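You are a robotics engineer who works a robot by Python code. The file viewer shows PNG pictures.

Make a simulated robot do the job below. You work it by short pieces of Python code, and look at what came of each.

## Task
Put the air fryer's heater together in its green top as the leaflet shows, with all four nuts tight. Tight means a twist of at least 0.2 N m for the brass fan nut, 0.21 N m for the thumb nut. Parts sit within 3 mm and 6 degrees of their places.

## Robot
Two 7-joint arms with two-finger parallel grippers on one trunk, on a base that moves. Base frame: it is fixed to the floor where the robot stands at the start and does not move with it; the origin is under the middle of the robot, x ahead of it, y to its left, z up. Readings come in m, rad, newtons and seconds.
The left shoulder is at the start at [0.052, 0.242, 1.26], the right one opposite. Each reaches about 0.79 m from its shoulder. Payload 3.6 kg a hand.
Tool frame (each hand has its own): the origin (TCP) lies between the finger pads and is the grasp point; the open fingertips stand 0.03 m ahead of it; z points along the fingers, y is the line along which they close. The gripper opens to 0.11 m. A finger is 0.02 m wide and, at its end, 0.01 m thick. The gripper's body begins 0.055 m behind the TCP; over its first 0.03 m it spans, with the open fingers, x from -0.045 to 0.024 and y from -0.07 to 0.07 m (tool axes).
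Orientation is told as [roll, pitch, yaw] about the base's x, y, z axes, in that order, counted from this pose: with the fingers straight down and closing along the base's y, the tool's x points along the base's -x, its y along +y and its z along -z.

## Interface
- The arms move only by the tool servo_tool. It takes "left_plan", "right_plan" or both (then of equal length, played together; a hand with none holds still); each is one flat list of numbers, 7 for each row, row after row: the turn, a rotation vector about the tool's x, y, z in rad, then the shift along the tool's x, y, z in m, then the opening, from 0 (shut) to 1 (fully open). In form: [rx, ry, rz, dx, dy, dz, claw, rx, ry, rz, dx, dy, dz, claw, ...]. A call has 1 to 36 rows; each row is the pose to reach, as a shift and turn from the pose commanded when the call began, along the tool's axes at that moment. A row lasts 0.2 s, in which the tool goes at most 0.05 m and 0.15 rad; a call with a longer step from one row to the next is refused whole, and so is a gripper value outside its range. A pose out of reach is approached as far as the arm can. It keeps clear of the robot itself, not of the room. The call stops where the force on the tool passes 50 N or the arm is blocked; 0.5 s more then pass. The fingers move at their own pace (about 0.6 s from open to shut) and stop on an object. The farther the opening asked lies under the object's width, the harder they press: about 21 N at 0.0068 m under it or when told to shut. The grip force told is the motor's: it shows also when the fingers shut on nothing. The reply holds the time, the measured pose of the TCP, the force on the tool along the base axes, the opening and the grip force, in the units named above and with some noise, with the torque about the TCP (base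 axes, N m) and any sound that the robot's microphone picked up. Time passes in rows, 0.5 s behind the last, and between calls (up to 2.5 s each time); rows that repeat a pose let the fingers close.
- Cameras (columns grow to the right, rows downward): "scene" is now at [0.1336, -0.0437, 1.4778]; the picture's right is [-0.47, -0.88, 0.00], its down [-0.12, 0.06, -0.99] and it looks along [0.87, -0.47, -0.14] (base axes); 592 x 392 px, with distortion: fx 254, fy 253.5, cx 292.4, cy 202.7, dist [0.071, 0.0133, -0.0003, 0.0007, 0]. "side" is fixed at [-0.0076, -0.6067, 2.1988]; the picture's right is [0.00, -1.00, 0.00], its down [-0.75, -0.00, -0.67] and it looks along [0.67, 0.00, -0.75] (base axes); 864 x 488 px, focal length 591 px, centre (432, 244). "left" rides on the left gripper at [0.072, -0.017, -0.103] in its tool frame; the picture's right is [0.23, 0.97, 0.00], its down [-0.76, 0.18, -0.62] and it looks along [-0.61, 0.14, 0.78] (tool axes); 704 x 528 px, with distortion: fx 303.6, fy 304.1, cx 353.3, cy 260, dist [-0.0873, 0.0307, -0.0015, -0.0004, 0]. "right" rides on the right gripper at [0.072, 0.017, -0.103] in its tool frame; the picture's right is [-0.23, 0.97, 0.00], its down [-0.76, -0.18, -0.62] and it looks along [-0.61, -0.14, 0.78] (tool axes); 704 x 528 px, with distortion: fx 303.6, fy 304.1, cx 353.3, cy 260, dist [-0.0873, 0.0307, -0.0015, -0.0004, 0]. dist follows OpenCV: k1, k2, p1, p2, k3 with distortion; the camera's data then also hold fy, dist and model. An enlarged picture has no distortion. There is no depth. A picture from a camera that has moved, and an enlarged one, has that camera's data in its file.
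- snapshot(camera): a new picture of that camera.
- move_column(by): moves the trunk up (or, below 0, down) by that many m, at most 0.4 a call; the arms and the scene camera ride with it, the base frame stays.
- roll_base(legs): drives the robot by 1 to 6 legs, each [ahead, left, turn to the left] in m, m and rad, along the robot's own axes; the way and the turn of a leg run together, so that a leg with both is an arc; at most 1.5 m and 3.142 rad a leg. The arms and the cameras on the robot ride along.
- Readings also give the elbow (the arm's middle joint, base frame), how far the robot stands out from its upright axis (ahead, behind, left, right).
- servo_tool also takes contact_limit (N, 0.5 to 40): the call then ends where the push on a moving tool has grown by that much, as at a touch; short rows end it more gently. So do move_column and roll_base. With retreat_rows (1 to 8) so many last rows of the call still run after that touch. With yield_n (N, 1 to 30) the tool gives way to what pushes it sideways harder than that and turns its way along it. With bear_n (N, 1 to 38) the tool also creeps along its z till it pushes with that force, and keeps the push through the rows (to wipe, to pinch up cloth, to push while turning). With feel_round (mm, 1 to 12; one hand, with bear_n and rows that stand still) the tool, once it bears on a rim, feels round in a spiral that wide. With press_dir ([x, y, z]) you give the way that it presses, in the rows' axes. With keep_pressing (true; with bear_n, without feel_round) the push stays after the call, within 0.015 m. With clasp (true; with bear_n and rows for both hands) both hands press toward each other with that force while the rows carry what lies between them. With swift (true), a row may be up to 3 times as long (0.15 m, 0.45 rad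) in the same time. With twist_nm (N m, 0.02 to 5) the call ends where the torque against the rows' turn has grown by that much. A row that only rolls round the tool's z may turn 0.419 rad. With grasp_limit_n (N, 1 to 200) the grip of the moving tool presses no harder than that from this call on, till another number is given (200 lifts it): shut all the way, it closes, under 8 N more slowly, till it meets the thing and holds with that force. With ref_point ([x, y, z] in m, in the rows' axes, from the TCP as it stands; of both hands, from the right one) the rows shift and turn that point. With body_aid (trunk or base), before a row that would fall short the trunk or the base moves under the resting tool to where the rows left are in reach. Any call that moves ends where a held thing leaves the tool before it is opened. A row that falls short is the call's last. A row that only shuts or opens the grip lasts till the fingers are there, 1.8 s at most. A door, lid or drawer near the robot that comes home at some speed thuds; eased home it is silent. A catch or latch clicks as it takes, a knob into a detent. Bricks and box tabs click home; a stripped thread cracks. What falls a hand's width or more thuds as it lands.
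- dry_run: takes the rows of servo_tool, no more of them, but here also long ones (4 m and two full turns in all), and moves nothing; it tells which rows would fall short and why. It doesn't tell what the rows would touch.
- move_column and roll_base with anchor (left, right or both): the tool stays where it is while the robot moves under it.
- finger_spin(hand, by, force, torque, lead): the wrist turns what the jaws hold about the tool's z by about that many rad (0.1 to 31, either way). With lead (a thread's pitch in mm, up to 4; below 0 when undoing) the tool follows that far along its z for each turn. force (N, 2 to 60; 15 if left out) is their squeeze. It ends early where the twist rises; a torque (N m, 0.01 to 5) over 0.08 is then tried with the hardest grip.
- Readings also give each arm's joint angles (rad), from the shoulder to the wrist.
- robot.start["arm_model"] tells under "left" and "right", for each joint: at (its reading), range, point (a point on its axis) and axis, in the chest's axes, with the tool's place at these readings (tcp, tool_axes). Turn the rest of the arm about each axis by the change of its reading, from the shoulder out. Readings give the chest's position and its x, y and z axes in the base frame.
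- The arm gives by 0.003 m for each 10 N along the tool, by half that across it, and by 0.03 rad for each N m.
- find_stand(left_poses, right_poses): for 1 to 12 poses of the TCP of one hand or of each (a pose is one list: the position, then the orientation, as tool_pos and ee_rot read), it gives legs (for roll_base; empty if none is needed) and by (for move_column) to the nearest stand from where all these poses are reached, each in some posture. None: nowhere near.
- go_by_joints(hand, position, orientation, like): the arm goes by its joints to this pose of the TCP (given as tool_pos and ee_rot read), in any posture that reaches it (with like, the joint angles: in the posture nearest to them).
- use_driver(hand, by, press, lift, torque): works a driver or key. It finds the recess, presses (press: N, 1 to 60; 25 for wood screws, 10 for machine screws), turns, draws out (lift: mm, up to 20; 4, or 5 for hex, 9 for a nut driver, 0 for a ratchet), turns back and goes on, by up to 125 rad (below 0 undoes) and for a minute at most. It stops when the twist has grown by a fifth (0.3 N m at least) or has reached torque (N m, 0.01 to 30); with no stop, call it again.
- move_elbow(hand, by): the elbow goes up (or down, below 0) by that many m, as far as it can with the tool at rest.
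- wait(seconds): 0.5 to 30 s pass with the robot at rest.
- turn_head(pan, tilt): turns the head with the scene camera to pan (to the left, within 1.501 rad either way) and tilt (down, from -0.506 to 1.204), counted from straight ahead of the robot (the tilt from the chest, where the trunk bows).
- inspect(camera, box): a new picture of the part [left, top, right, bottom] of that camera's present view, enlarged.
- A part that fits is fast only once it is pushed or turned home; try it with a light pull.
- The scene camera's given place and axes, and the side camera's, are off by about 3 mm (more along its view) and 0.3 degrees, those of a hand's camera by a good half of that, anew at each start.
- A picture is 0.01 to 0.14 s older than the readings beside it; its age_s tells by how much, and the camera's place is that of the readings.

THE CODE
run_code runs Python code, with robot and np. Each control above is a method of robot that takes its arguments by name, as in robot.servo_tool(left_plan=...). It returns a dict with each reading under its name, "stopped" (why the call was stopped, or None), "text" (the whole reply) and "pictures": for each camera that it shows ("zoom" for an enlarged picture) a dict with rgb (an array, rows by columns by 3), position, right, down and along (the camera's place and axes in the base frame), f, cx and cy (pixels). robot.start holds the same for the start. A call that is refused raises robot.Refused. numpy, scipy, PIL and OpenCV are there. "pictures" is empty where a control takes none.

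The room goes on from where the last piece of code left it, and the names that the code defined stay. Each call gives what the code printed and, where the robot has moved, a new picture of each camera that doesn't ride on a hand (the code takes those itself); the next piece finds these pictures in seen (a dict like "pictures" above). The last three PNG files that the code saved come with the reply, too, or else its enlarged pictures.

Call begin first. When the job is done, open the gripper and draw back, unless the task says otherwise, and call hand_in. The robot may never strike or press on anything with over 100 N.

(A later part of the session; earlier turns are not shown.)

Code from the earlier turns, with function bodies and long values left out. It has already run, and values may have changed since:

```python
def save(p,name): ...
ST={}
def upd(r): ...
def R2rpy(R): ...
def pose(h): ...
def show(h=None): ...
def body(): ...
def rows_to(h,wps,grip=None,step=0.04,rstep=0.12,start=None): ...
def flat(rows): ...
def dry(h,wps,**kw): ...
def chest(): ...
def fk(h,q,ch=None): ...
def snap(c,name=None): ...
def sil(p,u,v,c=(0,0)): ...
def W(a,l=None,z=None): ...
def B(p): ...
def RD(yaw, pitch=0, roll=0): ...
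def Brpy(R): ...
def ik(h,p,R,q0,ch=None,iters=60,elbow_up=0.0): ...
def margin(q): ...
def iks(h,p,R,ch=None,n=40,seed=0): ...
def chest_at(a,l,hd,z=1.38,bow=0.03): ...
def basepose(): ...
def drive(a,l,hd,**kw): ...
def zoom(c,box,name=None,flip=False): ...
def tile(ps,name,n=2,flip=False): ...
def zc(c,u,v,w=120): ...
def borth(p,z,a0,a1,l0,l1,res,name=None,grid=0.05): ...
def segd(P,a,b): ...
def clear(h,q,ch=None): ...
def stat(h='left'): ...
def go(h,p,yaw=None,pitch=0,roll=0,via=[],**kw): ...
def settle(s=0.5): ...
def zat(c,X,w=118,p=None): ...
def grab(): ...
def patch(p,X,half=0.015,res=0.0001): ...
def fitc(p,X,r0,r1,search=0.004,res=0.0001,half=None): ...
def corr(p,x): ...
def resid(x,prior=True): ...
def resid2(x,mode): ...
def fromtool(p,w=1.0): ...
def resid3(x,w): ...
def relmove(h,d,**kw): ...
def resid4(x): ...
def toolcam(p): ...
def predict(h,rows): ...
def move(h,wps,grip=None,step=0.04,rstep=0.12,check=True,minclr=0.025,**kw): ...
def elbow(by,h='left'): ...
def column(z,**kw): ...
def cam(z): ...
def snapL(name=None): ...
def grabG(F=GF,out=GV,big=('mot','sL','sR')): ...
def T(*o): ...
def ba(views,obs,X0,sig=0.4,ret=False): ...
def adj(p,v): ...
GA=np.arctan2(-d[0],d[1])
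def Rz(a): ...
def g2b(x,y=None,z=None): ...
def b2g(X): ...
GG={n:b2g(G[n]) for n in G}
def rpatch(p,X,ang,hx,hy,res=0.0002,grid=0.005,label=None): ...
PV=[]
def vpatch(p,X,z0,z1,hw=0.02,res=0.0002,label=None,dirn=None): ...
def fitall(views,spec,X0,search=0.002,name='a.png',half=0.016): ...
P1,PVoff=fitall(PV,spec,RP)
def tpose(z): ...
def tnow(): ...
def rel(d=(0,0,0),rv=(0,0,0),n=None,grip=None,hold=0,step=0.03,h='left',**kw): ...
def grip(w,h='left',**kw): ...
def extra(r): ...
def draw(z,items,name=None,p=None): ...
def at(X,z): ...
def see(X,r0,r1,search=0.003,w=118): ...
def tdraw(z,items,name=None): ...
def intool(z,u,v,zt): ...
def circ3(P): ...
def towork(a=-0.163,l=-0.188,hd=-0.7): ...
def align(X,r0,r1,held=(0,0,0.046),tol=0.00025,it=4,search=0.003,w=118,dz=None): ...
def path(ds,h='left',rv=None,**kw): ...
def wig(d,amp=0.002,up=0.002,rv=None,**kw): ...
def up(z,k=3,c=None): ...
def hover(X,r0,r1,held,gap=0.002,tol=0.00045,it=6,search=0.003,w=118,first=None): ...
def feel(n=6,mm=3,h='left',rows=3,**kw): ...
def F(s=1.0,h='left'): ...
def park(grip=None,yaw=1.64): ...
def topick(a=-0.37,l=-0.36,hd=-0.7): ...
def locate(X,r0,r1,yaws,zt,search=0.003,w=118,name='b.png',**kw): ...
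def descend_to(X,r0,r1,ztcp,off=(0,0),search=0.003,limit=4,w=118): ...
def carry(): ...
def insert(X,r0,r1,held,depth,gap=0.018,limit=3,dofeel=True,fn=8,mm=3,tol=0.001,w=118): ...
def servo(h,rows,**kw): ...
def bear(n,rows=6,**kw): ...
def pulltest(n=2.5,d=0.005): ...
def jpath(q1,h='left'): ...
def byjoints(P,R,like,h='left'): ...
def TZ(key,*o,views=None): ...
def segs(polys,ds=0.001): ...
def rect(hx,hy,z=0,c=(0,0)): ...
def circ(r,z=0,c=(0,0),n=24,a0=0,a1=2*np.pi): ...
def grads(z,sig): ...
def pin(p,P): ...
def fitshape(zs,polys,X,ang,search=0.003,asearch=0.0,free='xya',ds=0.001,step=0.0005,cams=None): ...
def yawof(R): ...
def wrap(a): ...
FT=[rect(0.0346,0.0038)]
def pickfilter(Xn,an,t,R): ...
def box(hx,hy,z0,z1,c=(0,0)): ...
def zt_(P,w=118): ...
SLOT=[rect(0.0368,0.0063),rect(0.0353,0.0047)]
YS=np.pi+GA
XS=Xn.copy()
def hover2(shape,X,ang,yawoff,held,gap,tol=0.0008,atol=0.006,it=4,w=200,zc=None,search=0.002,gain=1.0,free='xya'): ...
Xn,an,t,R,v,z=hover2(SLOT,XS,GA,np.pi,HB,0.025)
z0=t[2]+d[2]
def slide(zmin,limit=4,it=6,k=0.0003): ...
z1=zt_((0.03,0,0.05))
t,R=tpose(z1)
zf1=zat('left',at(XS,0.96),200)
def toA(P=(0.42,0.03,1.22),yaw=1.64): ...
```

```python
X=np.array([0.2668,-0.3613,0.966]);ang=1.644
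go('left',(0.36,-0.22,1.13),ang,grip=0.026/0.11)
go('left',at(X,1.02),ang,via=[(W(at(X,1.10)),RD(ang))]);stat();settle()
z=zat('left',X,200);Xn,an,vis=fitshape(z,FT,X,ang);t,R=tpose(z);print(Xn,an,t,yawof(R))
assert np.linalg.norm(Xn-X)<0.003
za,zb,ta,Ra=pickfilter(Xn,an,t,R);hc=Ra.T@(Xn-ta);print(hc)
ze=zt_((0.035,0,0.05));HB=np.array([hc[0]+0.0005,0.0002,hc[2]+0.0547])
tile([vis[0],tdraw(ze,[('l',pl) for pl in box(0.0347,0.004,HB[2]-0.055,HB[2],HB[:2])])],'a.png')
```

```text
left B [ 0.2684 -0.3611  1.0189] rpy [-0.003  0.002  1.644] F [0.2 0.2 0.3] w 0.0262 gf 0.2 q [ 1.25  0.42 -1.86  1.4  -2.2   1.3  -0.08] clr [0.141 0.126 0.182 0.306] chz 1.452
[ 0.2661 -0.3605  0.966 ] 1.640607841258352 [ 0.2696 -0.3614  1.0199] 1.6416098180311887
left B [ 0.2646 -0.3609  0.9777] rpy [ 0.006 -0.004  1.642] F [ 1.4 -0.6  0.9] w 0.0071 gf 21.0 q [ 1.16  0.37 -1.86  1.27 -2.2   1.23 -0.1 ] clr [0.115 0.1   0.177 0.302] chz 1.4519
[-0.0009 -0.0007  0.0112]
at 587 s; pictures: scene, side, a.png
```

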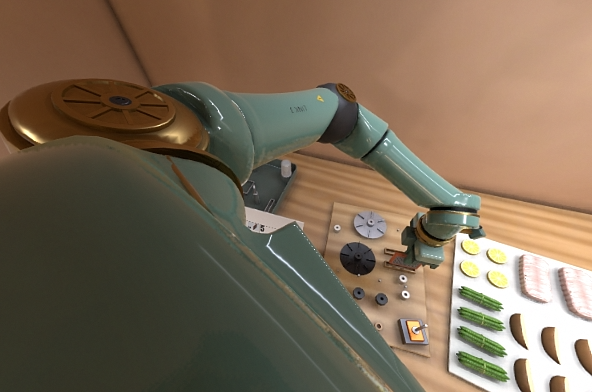

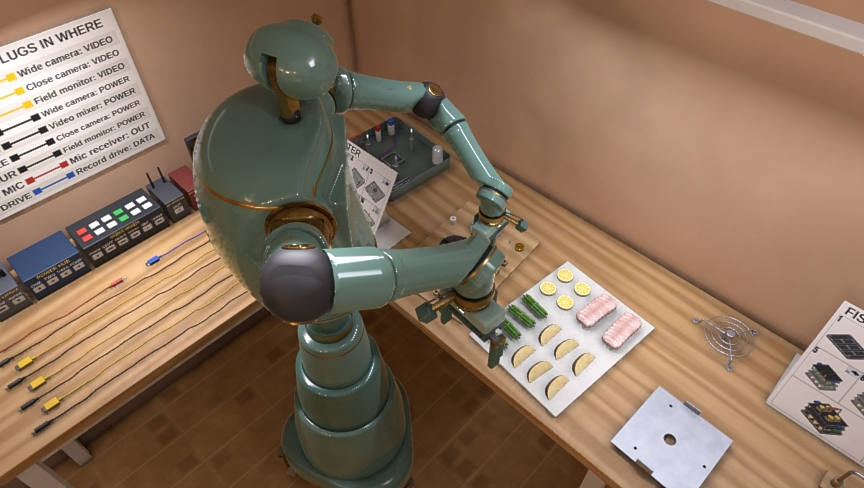

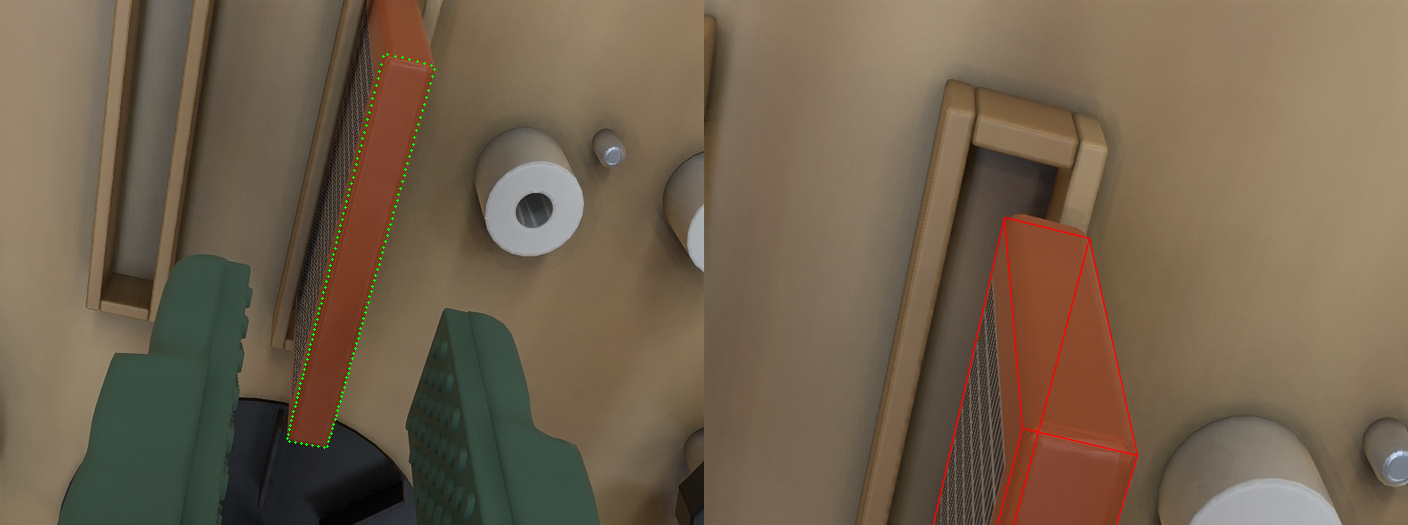

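```python
HB=np.array([0.0007,0.0002,0.0658])
XS=g2b(GG['sR'])+[-0.001,0.0008,-0.001]
go('left',(0.38,-0.15,1.13),2.3,via=[(W(0.28,-0.35,1.10),None)]);elbow(0.06);stat()
go('left',at(XS,1.10),YS);elbow(0.05);stat()
rows=rows_to('left',[(W(at(XS,0.98)),None)],step=0.01);print(robot.dry_run(left_plan=flat(rows))['text'],predict('left',rows))
settle();z=zat('left',XS,200);Xn,an,vis=fitshape(z,SLOT,XS,GA,0.004);print(Xn-XS,an-GA);tile(vis,'a.png',1)
```

```text
left B [ 0.3793 -0.1474  1.129 ] rpy [-0.002  0.006  2.301] F [-0.2 -0.4 -0.6] w 0.0071 gf 21.1 q [ 1.88  1.06 -2.41  1.84 -1.9   1.14  0.27] clr [0.231 0.189 0.122 0.236] chz 1.4513
left B [0.3319 0.0494 1.0986] rpy [-0.001 -0.004  3.056] F [-0.3  0.5 -0.1] w 0.0071 gf 20.7 q [ 0.49  1.74 -1.2   2.06 -2.07  1.02  0.78] clr [0.238 0.132 0.067 0.193] chz 1.4539
every row is in reach (array([0.1679, 0.0799, 0.0417, 0.1818]), array([ 0.3967,  1.4484, -1.3054,  1.7693, -2.2022,  0.8425,  0.8776]))
[ 0.001 -0.001  0.   ] 0.0012525495364995448
at 595 s; pictures: scene, side, a.png
```

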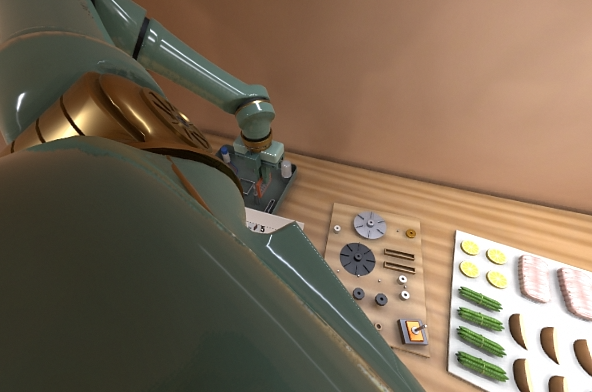

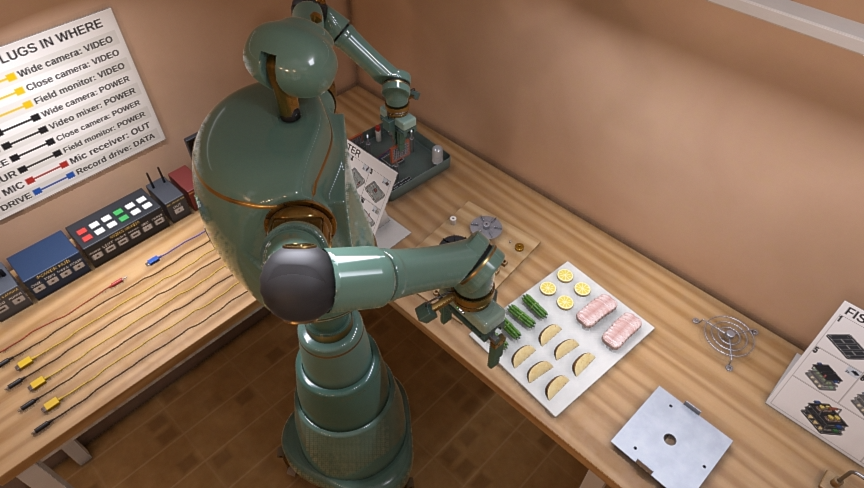

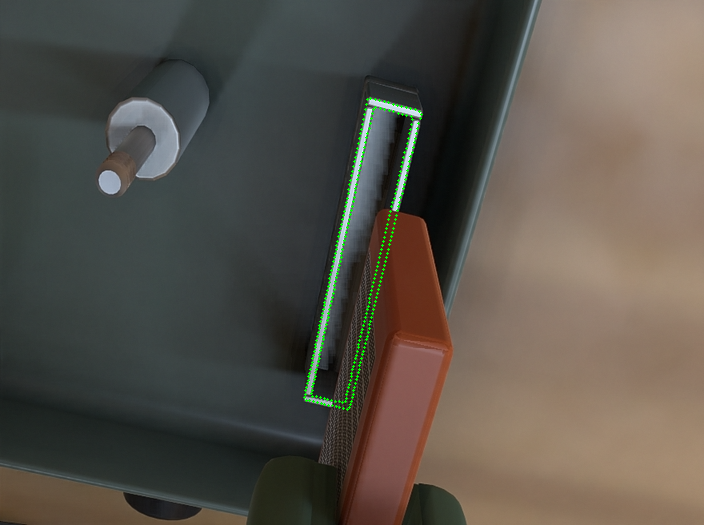

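```python
XS=Xn.copy()
Xn,an,t,R,v,z=hover2(SLOT,XS,GA,np.pi,HB,0.025)
d=Xn-(t+R@HB);z0=t[2]+d[2]
rel((d[0],d[1],d[2]+0.0025),n=3,contact_limit=3);settle()
ze=zt_((0.03,0,0.06));Xn2,an2,vis=fitshape(ze,SLOT,Xn,an,0.0015,free='xy');t,R=tpose(ze);d=Xn2-(t+R@HB);print(d*1000)
if np.linalg.norm(d[:2])>0.0007: path([(d[0]*0.7,d[1]*0.7,0.002),(d[0]*0.7,d[1]*0.7,0)])
t=slide(z0-0.026);print('sunk',(z0-t[2])*1000);stat()
z1=zt_((0.03,0,0.05));tile([v,vis[0],z1],'a.png')
```

```text
hover2 [ -2.01  -1.92 -95.17] da 0.0004 X [0.3311 0.0477 0.9385] tilt [-0.0031  0.0013] clr [0.239 0.133 0.067 0.193]
hover2 [  1.5   -0.22 -24.41] da 0.0017 X [0.3303 0.0474 0.9385] tilt [-0.0042  0.0009] clr [0.201 0.096 0.05  0.19 ]
hover2 [ -0.67   0.77 -26.15] da -0.0011 X [0.3301 0.048  0.9385] tilt [0.0036 0.004 ] clr [0.201 0.097 0.052 0.191]
hover2 [  0.21  -0.4  -25.25] da 0.0008 X [0.3297 0.0477 0.9385] tilt [-0.0019 -0.0075] clr [0.201 0.097 0.051 0.191]
[-0.4111  0.6937 -3.7449]
STOPPED: stopped in row 28 (left hand): the force on the tool changed by as much as was asked; the commanded pose now l
slide z 0.9822 [-0.3  0.1  1. ]
STOPPED: stopped in row 3 (left hand): the force on the tool changed by as much as was asked; the commanded pose now li
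slide z 0.9822 [ 0.4 -0.3  1.1]
sunk 22.050990833487603
left B [0.3289 0.0478 0.9823] rpy [ 0.008 -0.001  3.06 ] F [ 1.  -1.4  1. ] w 0.0071 gf 21.1 q [ 0.38  1.45 -1.29  1.77 -2.2   0.83  0.88] clr [0.168 0.08  0.042 0.182] chz 1.4549
at 613 s; pictures: scene, side, a.png
```

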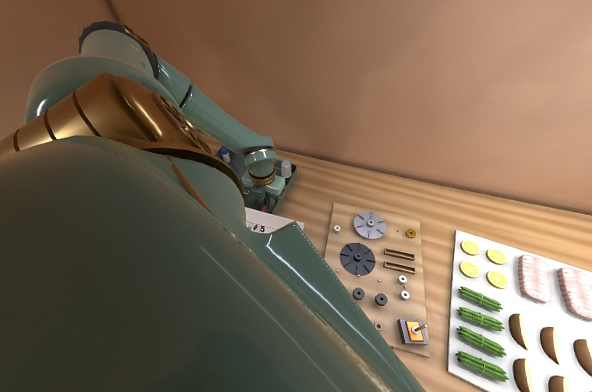

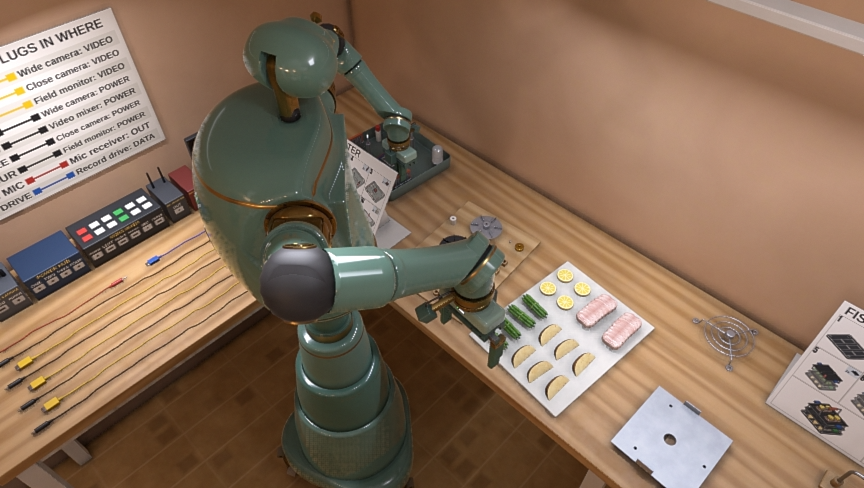

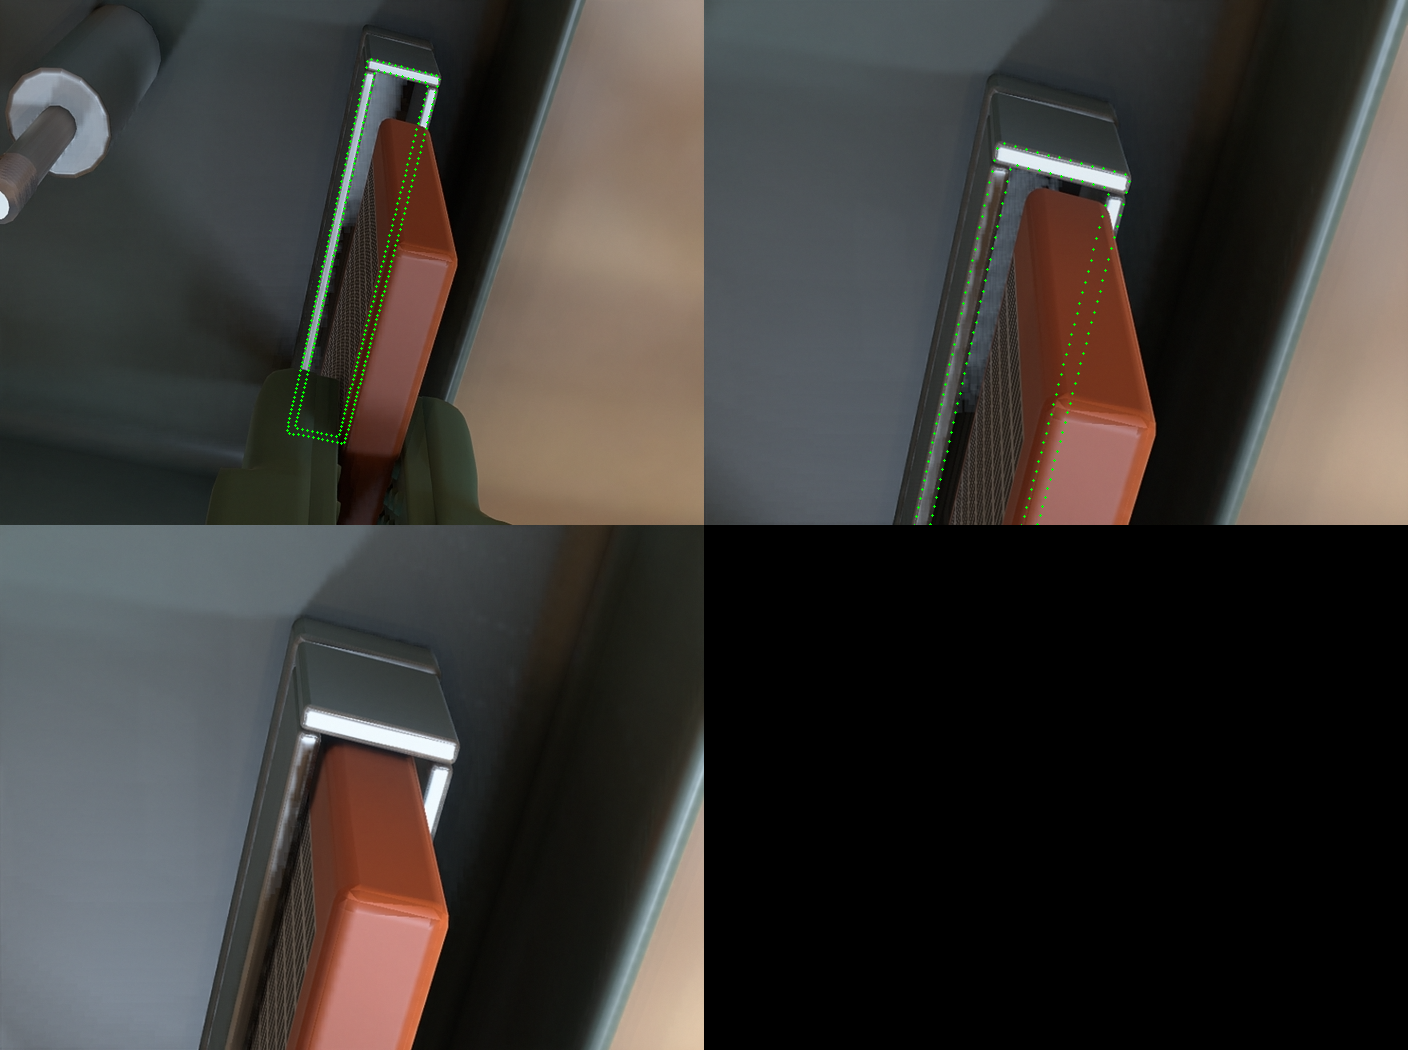

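```python
bear(12,8);rel((0,0,0.003));grip(0.017);rel((0,0,0.05),n=5)
go('left',(0.36,0.05,1.17),YS);toA()
mo={'bTL':[(1,982-704,635-525),(2,407,1376-1050)],'bTR':[(1,1177-704,594-525),(2,214,1325-1050)],'bBL':[(1,990-704,808-525),(2,432,1146-1050)],'bBR':[(1,1166-704,775-525),(2,217,1076-1050)]}
MC={}
for n,o in mo.items(): MC[n],e=TZ('mot',*o,views=PV);print(n,MC[n],e)
m=np.mean(list(MC.values()),0);d=MC['bTL']+MC['bTR']-MC['bBL']-MC['bBR'];MA=np.arctan2(d[1],d[0]);print(m,MA)
tile([rpatch(adj(PV[i]['mot'],PVoff[i]),at(m,zz),MA,0.032,0.032,label='%d %.3f'%(i,zz)) for zz in [m[2],0.943] for i in [1,2,3]]+[vpatch(adj(PV[3]['mot'],PVoff[3]),m+Rz(MA)@[0.025,0,0],0.9,0.965,0.032,dirn=-Rz(MA)[:2,0]),vpatch(adj(PV[3]['mot'],PVoff[3]),m+Rz(MA)@[0.02,0,0],0.9,0.965,0.032,dirn=-Rz(MA)[:2,0])],'a.png',3)
```

```text
bear 12 [-0.2975  0.5869 10.25  ] [0.3298 0.0479 0.9821]
jpath min [0.3613 0.03   1.1692] max [0.42   0.0565 1.22  ] clr [0.1999 0.1995 0.1012 0.2394]
None
left B [0.4198 0.03   1.2204] rpy [0.    0.001 1.643] F [ 1.2 -1.8  0.7] w 0.0168 gf 0.0 q [ 1.7   1.66 -1.81  1.85 -2.15  1.75 -1.15] clr [0.213 0.215 0.162 0.253] chz 1.4545
bTL [ 0.1296 -0.3653  0.9333] 0.0007189791313876536
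bTR [ 0.144  -0.4117  0.934 ] 0.00026040084996394394
bBL [ 0.0835 -0.3794  0.9345] 0.00033733806334689974
bBR [ 0.0972 -0.4261  0.9335] 0.0004290940506493828
[ 0.1136 -0.3956  0.9338] 0.2976581661948569
at 623 s; pictures: scene, side, a.png
```

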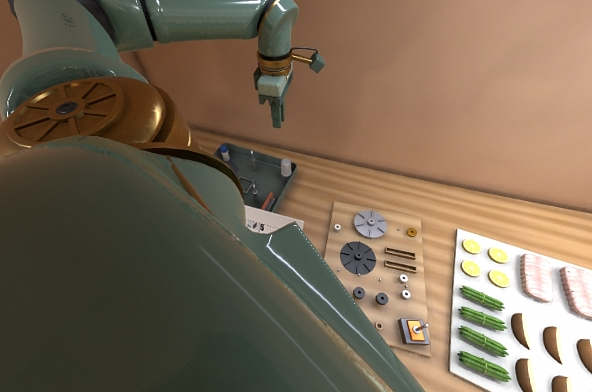

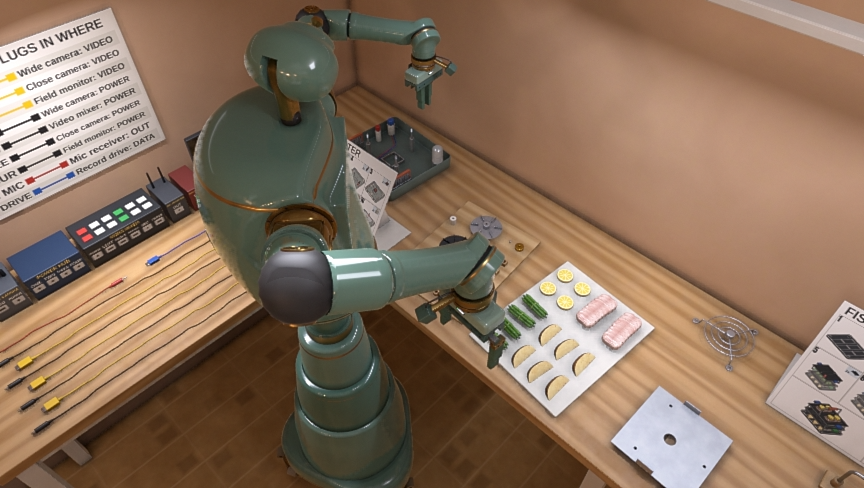

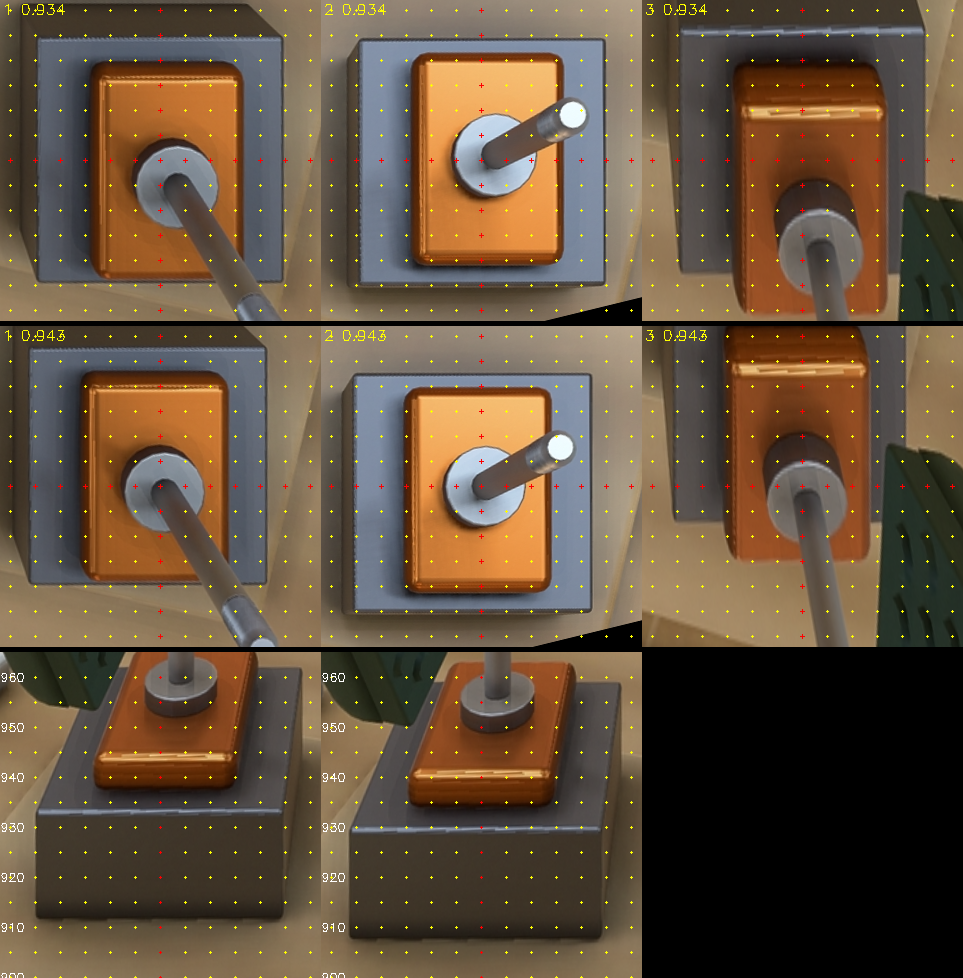

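```python
go('left',(0.40,-0.15,1.15),1.64,grip=0.066/0.11);topick();stat()
upd(robot.turn_head(pan=1.0,tilt=0.75))
X=np.array([0.1136,-0.3956,0.9335])
go('left',at(X,1.07),MA,via=[(W(at(X,1.13)),RD(0.9))]);stat();settle()
MOT=[rect(0.0246,0.0246)]
z=zat('left',X,200);Xn,an,vis=fitshape(z,MOT,X,MA);t,R=tpose(z);print(Xn,an,t,yawof(R))
zl=zat('scene',(0.135,-0.065,1.10),60)
tile([vis[0],zl],'a.png')
```

```text
drive None [-0.3664 -0.3623 -0.692 ]
left B [ 0.1894 -0.3335  1.1488] rpy [0.001 0.    1.639] F [ 0.9 -0.2  0.3] w 0.0657 gf 0.0 q [ 1.99  0.99 -2.53  1.77 -1.74  1.1  -0.48] clr [0.281 0.208 0.144 0.275] chz 1.4553
left B [ 0.111  -0.3949  1.0712] rpy [0.002 0.    0.295] F [-0.2  0.1  1.3] w 0.0657 gf 0.1 q [ 1.55  0.86 -2.2   1.8  -2.07  1.11 -1.44] clr [0.21  0.188 0.204 0.294] chz 1.4563
[ 0.1135 -0.3958  0.9335] 0.2981267328019752 [ 0.1118 -0.3948  1.0709] 0.2962002029797141
at 632 s; pictures: scene, side, a.png
```

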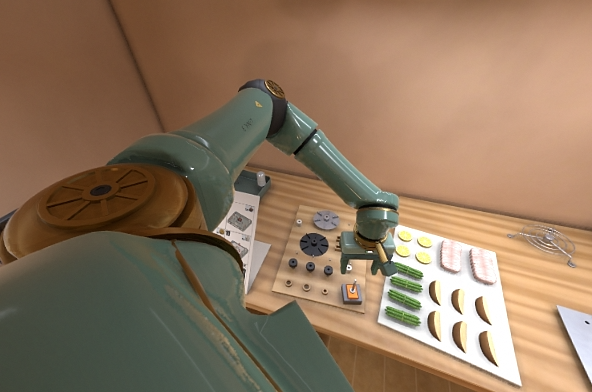

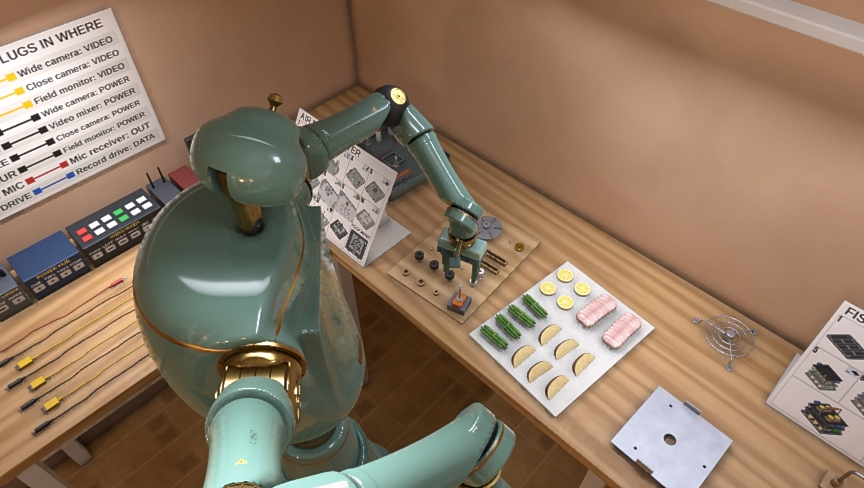

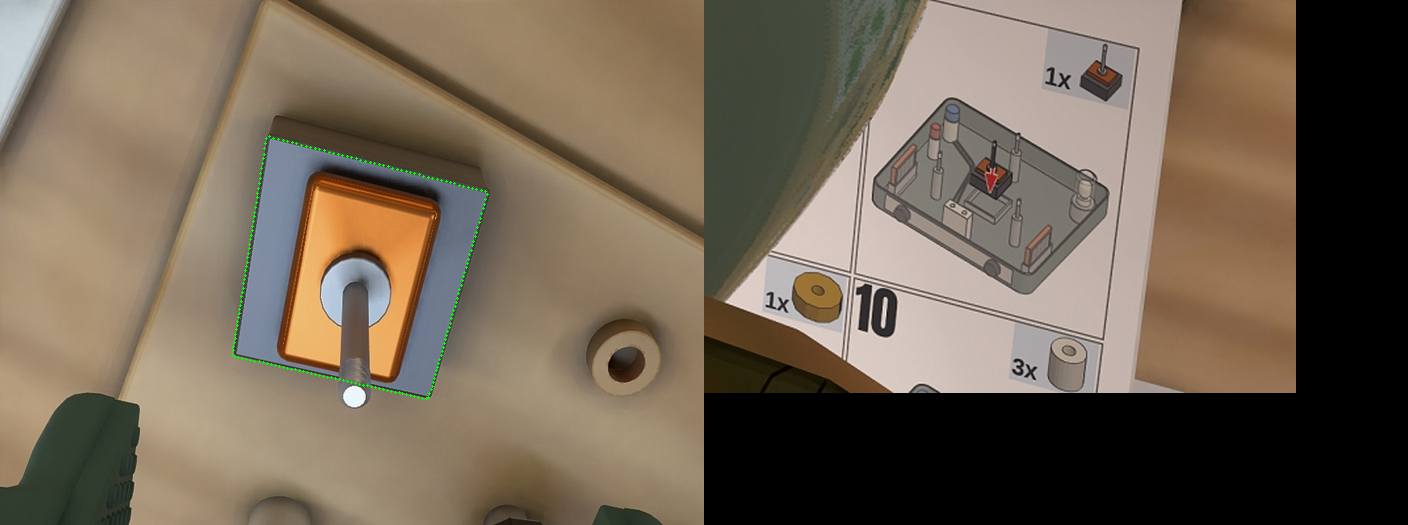

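```python
d=at(Xn,1.0)-t;rv=np.cross(R[:,2],[0,0,-1.])+[0,0,wrap(an-yawof(R))]
rel((d[0],d[1],-0.02),rv=rv);rel((0,0,d[2]+0.02),n=5,contact_limit=4);settle()
z=zat('left',X,200);Xn,an,vis=fitshape(z,MOT,X,MA);t,R=tpose(z);d=at(Xn,0.9555)-t;print(d,an-yawof(R))
rel((d[0],d[1],d[2]),rv=(0,0,wrap(an-yawof(R))),n=8,contact_limit=4);settle()
z1=zat('left',X,260);t,R=tpose(z1);print(t)
grip(0,grasp_limit_n=200);settle(1);stat()
z2=zat('left',X,260);Xg,ag,vis=fitshape(z2,MOT,X,MA);t,R=tpose(z2);hc=R.T@(Xg-t);print('in hand',hc,ag-yawof(R),t)
rel((0,0,0.012),n=6);print(F(),ST['left_moment']);z3=zat('left',X+[0,0,0.012],260)
tile([z1,vis[0],tdraw(z3,[('l',pl) for pl in box(0.0246,0.0246,hc[2],hc[2]+0.022,hc[:2])])],'a.png')
```

```text
[ 0.0001  0.0003 -0.0438] 0.0005301246659338843
[ 0.1147 -0.3951  0.9562]
left B [ 0.1141 -0.3978  0.9559] rpy [0.001 0.001 0.295] F [-0.5 -0.8  1.4] w 0.0497 gf 21.0 q [ 1.25  0.71 -2.16  1.47 -2.06  0.89 -1.43] clr [0.159 0.146 0.205 0.279] chz 1.4563
in hand [0.0019 0.0001 0.0227] 0.0024893792517762248 [ 0.1147 -0.3966  0.9562]
[-0.1253  0.0878 -4.18  ] [0.04, -0.01, 0.0]
at 643 s; pictures: scene, side, a.png
```

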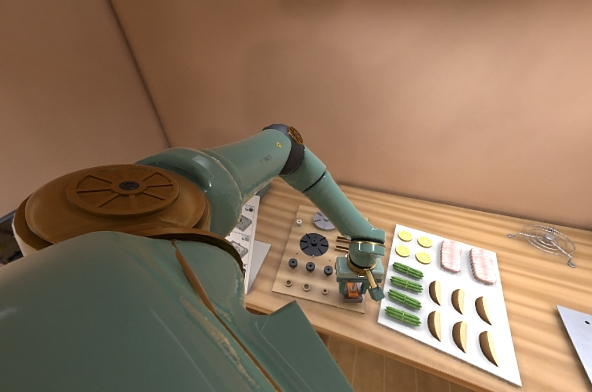

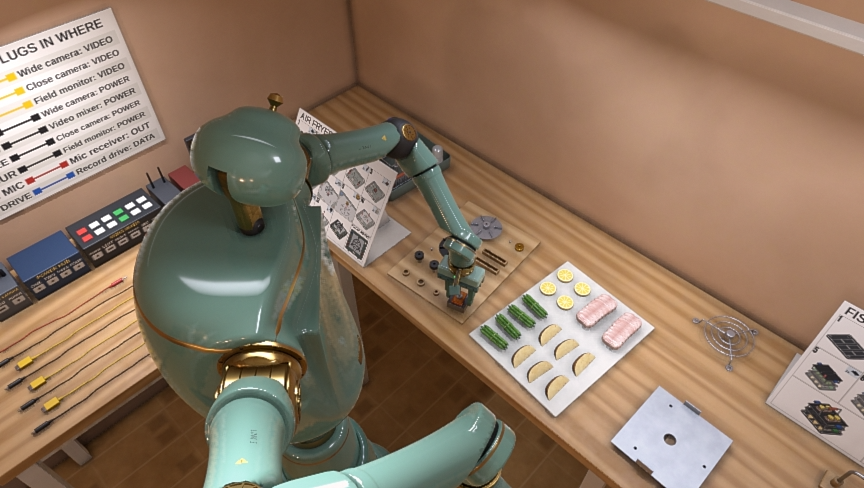

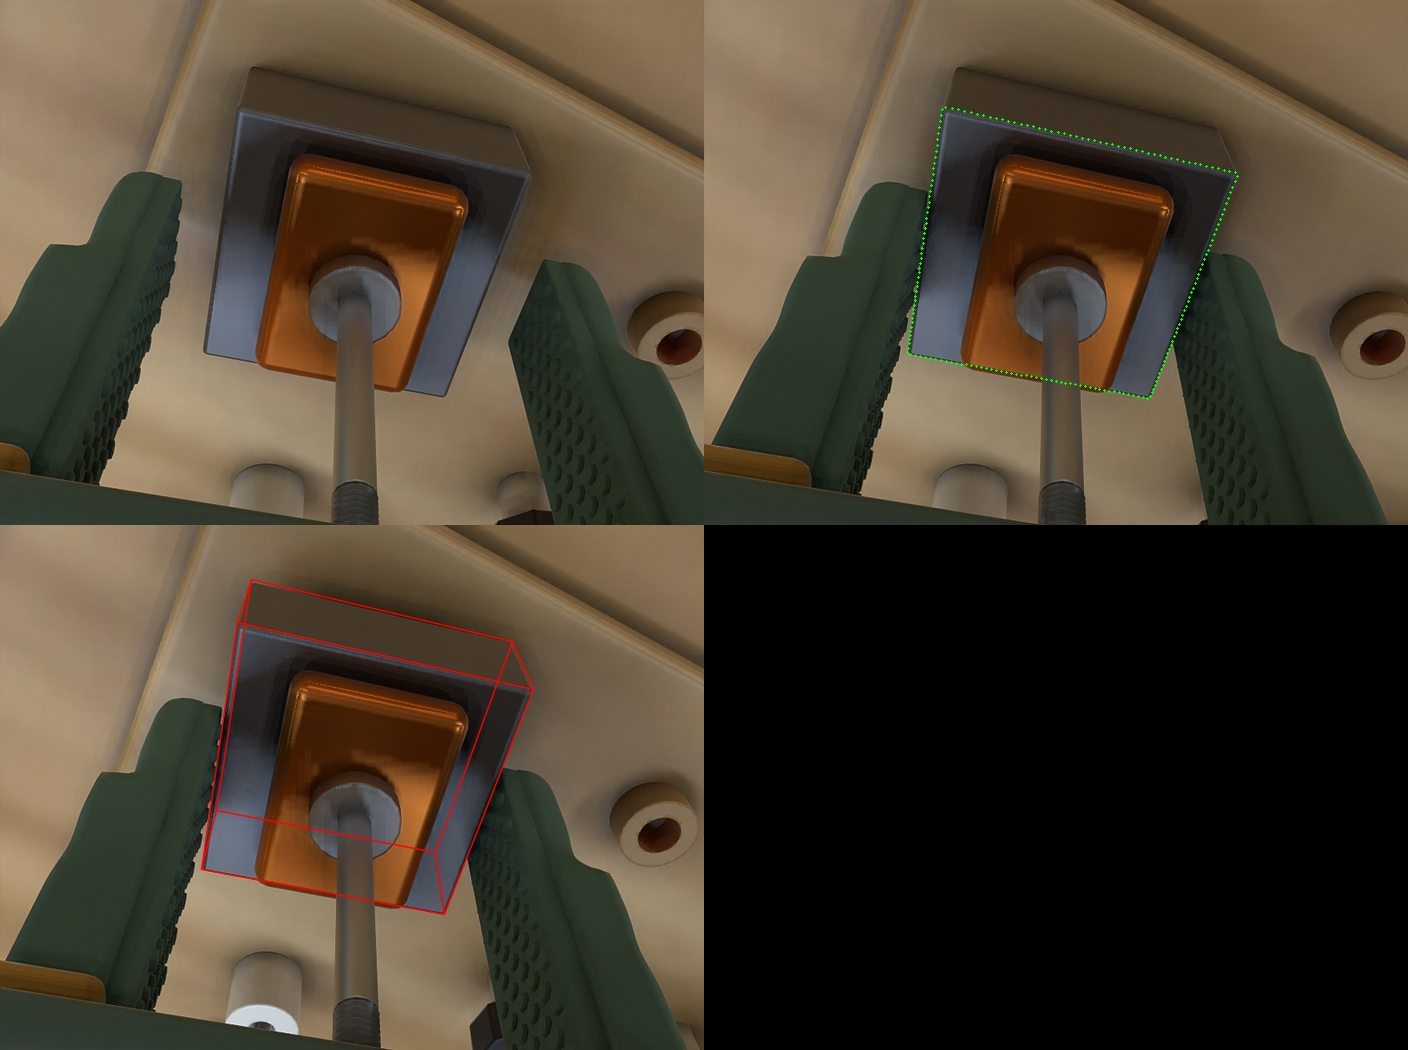

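```python
HB=np.array([0.0016,0.0001,0.0447])
go('left',(0.2,-0.35,1.12),1.49,via=[(W(at(X,1.06)),None)],step=0.02,rstep=0.08);stat()
towork();stat();elbow(0.06)
XM=g2b(0,0,0.9205)+[-0.0005,0.0005,0];YM=np.pi/2+GA
go('left',at(XM,1.09),YM,step=0.02,via=[(W(0.40,0.0,1.11),RD(YM))]);elbow(0.05);stat()
rows=rows_to('left',[(W(at(XM,0.95)),None)],step=0.01);print(robot.dry_run(left_plan=flat(rows))['text'],predict('left',rows))
FR=[rect(0.0284,0.0284),rect(0.0257,0.0257)]
settle();z=zat('left',XM,200);Xn,an,vis=fitshape(z,FR,XM,GA,0.003);print(Xn-XM,an-GA)
z3=zt_((0,0,0.03),260)
tile([vis[0],tdraw(z3,[('l',pl) for pl in box(0.0246,0.0246,HB[2]-0.022,HB[2],HB[:2])])],'a.png')
```

```text
left B [ 0.1997 -0.3495  1.1213] rpy [-0.004 -0.003  1.488] F [-0.3  0.3 -5.3] w 0.0497 gf 21.1 q [ 1.6   1.04 -2.06  1.66 -1.97  1.3  -0.7 ] clr [0.22  0.178 0.159 0.283] chz 1.4551
drive None [-0.1879 -0.2115 -0.694 ]
drive None [-0.1576 -0.1888 -0.694 ]
left B [ 0.4066 -0.1747  1.1219] rpy [ 0.003 -0.001  1.493] F [-0.4  0.6 -3.9] w 0.0497 gf 21.0 q [ 1.6   1.04 -2.06  1.66 -1.96  1.3  -0.7 ] clr [0.213 0.207 0.155 0.232] chz 1.4541
left B [0.4049 0.1669 1.0896] rpy [-0.001  0.001  1.485] F [ 0.5 -0.2 -3.6] w 0.0497 gf 20.9 q [ 0.77  1.73 -1.54  1.55 -1.64  0.94 -1.47] clr [0.238 0.172 0.137 0.184] chz 1.4599
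every row is in reach (array([0.1539, 0.1077, 0.1093, 0.1693]), array([ 0.6104,  1.3572, -1.6757,  1.1216, -1.3078,  0.6376, -1.589 ]))
[ 0.0011 -0.0001  0.    ] 0.004376610249214208
at 660 s; pictures: scene, side, a.png
```

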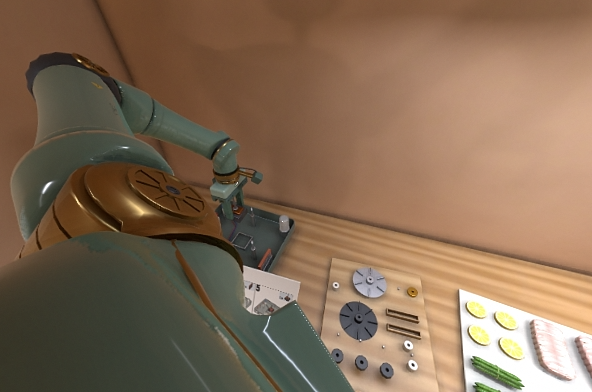

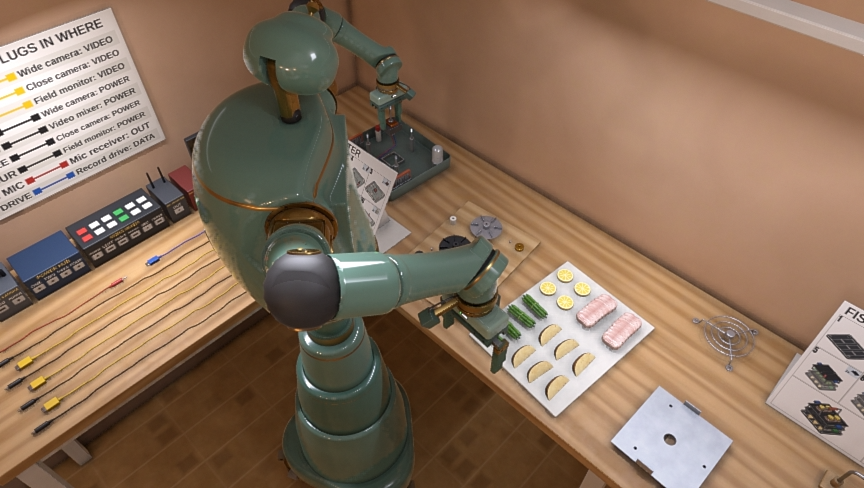

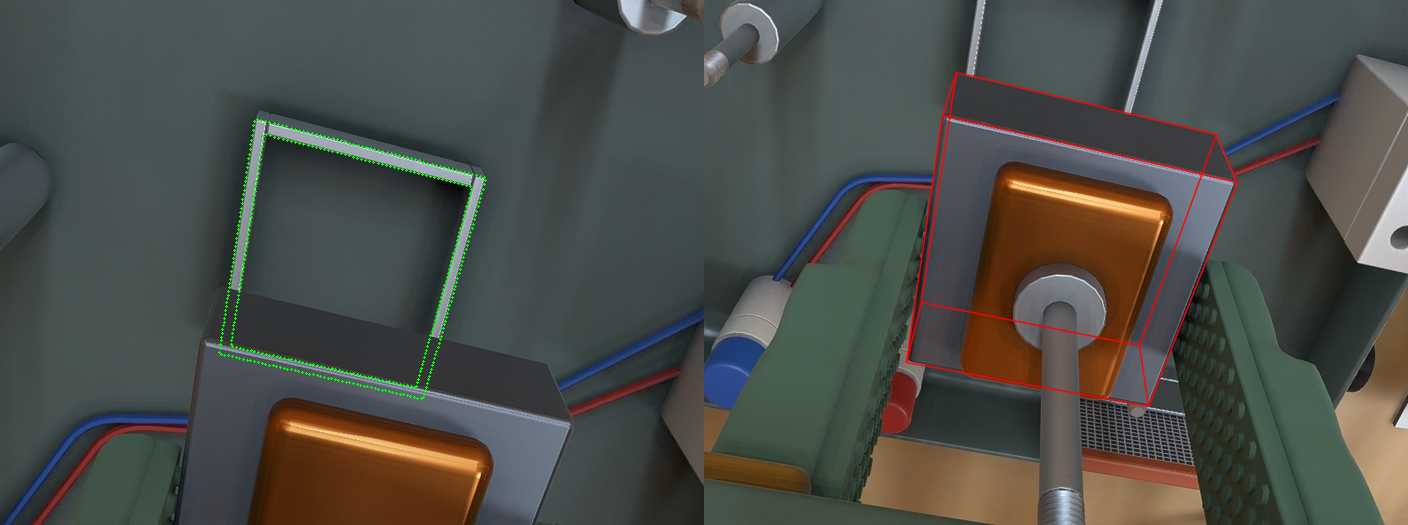

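```python
XM=Xn.copy()
Xn,an,t,R,v,z=hover2(FR,XM,GA,np.pi/2,HB,0.05)
d=Xn-(t+R@HB);z0=t[2]+d[2]
rel((d[0],d[1],d[2]+0.004),n=6,contact_limit=3);settle()
ze=zt_((0.025,0,0.045),170);Xn2,an2,vis=fitshape(ze,FR,Xn,an,0.0015,free='xy');t,R=tpose(ze);d=Xn2-(t+R@HB);print(d*1000,an-yawof(R)+np.pi/2);tile([v,vis[0],ze],'a.png');stat()
```

```text
hover2 [  -0.23    2.45 -122.55] da 0.0043 X [0.4057 0.1677 0.9205] tilt [-0.0005 -0.0016] clr [0.237 0.172 0.136 0.183]
hover2 [ -0.26  -0.59 -51.68] da -0.0033 X [0.4051 0.168  0.9205] tilt [ 0.0063 -0.0009] clr [0.202 0.137 0.122 0.183]
[ 0.5616  0.2405 -2.9877] -0.0031591768139647147
left B [0.403  0.1684 0.9684] rpy [-0.005  0.     1.493] F [-0.4 -0.6 -4.1] w 0.0497 gf 20.6 q [ 0.62  1.42 -1.65  1.2  -1.38  0.65 -1.52] clr [0.168 0.115 0.111 0.172] chz 1.4602
at 666 s; pictures: scene, side, a.png
```

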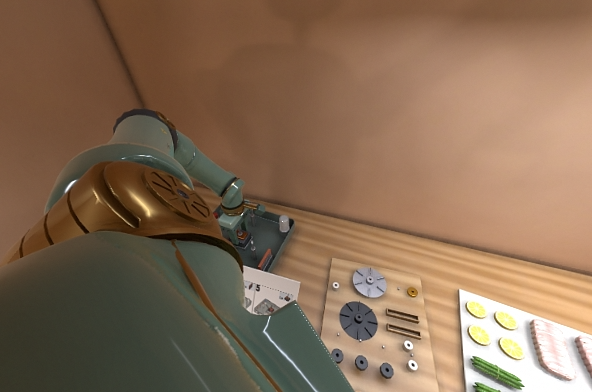

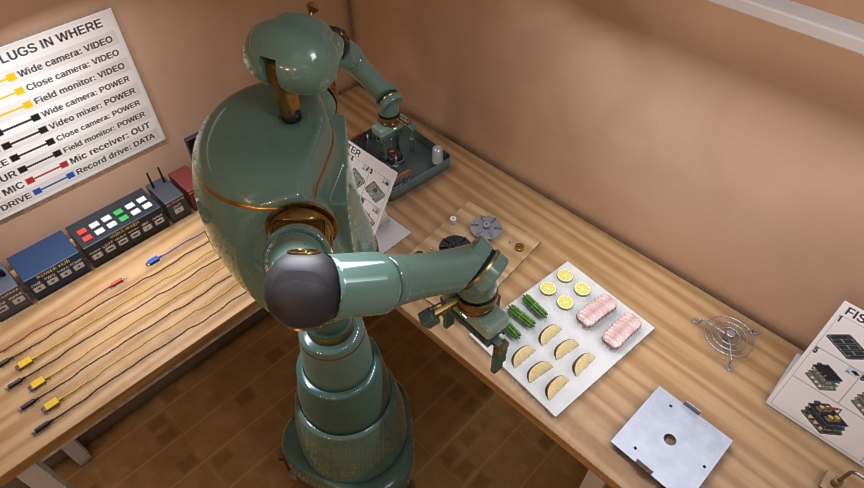

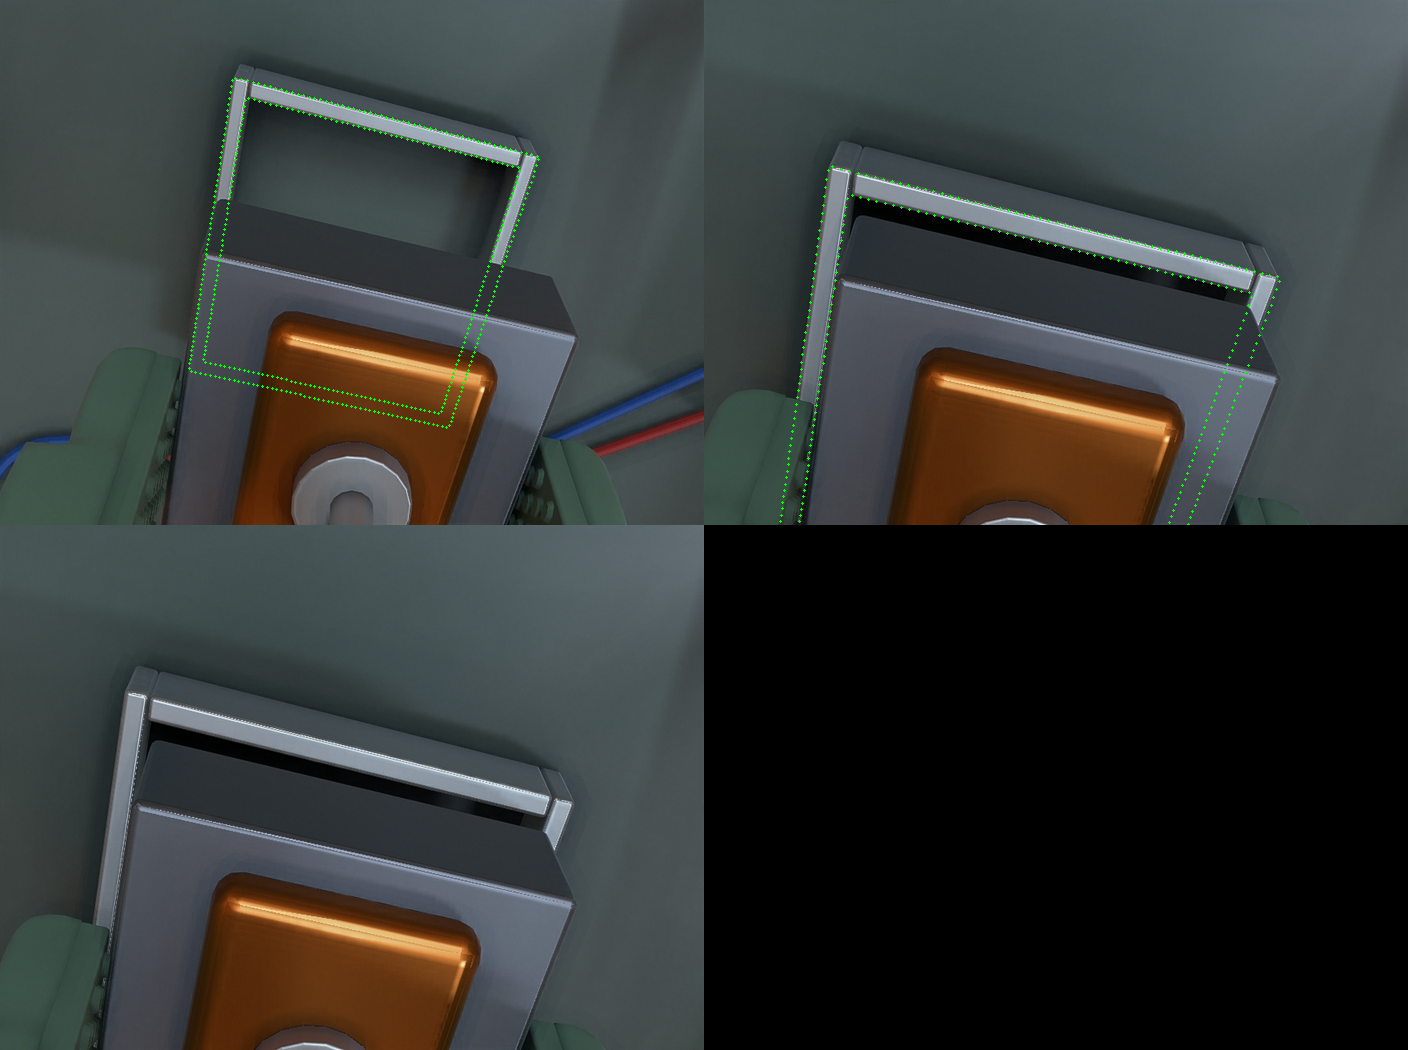

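```python
path([(0.0006,0,0.002),(0.0006,0,0)])
r=rel((0,0,-0.019),n=19,contact_limit=4);f=F();t,R=tnow();print('sunk',(z0-t[2])*1000,f);stat()
z1=zt_((0.02,0,0.035),200);save(z1,'a.png')
```

```text
STOPPED: stopped in row 5 (left hand): the force on the tool changed by as much as was asked; the commanded pose now li
sunk 0.744459224463978 [-0.22   -0.0302 -4.09  ]
left B [0.4061 0.1687 0.9648] rpy [-0.005  0.     1.493] F [-0.9 -0.  -3.8] w 0.0497 gf 21.3 q [ 0.61  1.4  -1.65  1.19 -1.37  0.65 -1.53] clr [0.165 0.114 0.112 0.172] chz 1.4602
at 669 s; pictures: scene, side, a.png
```

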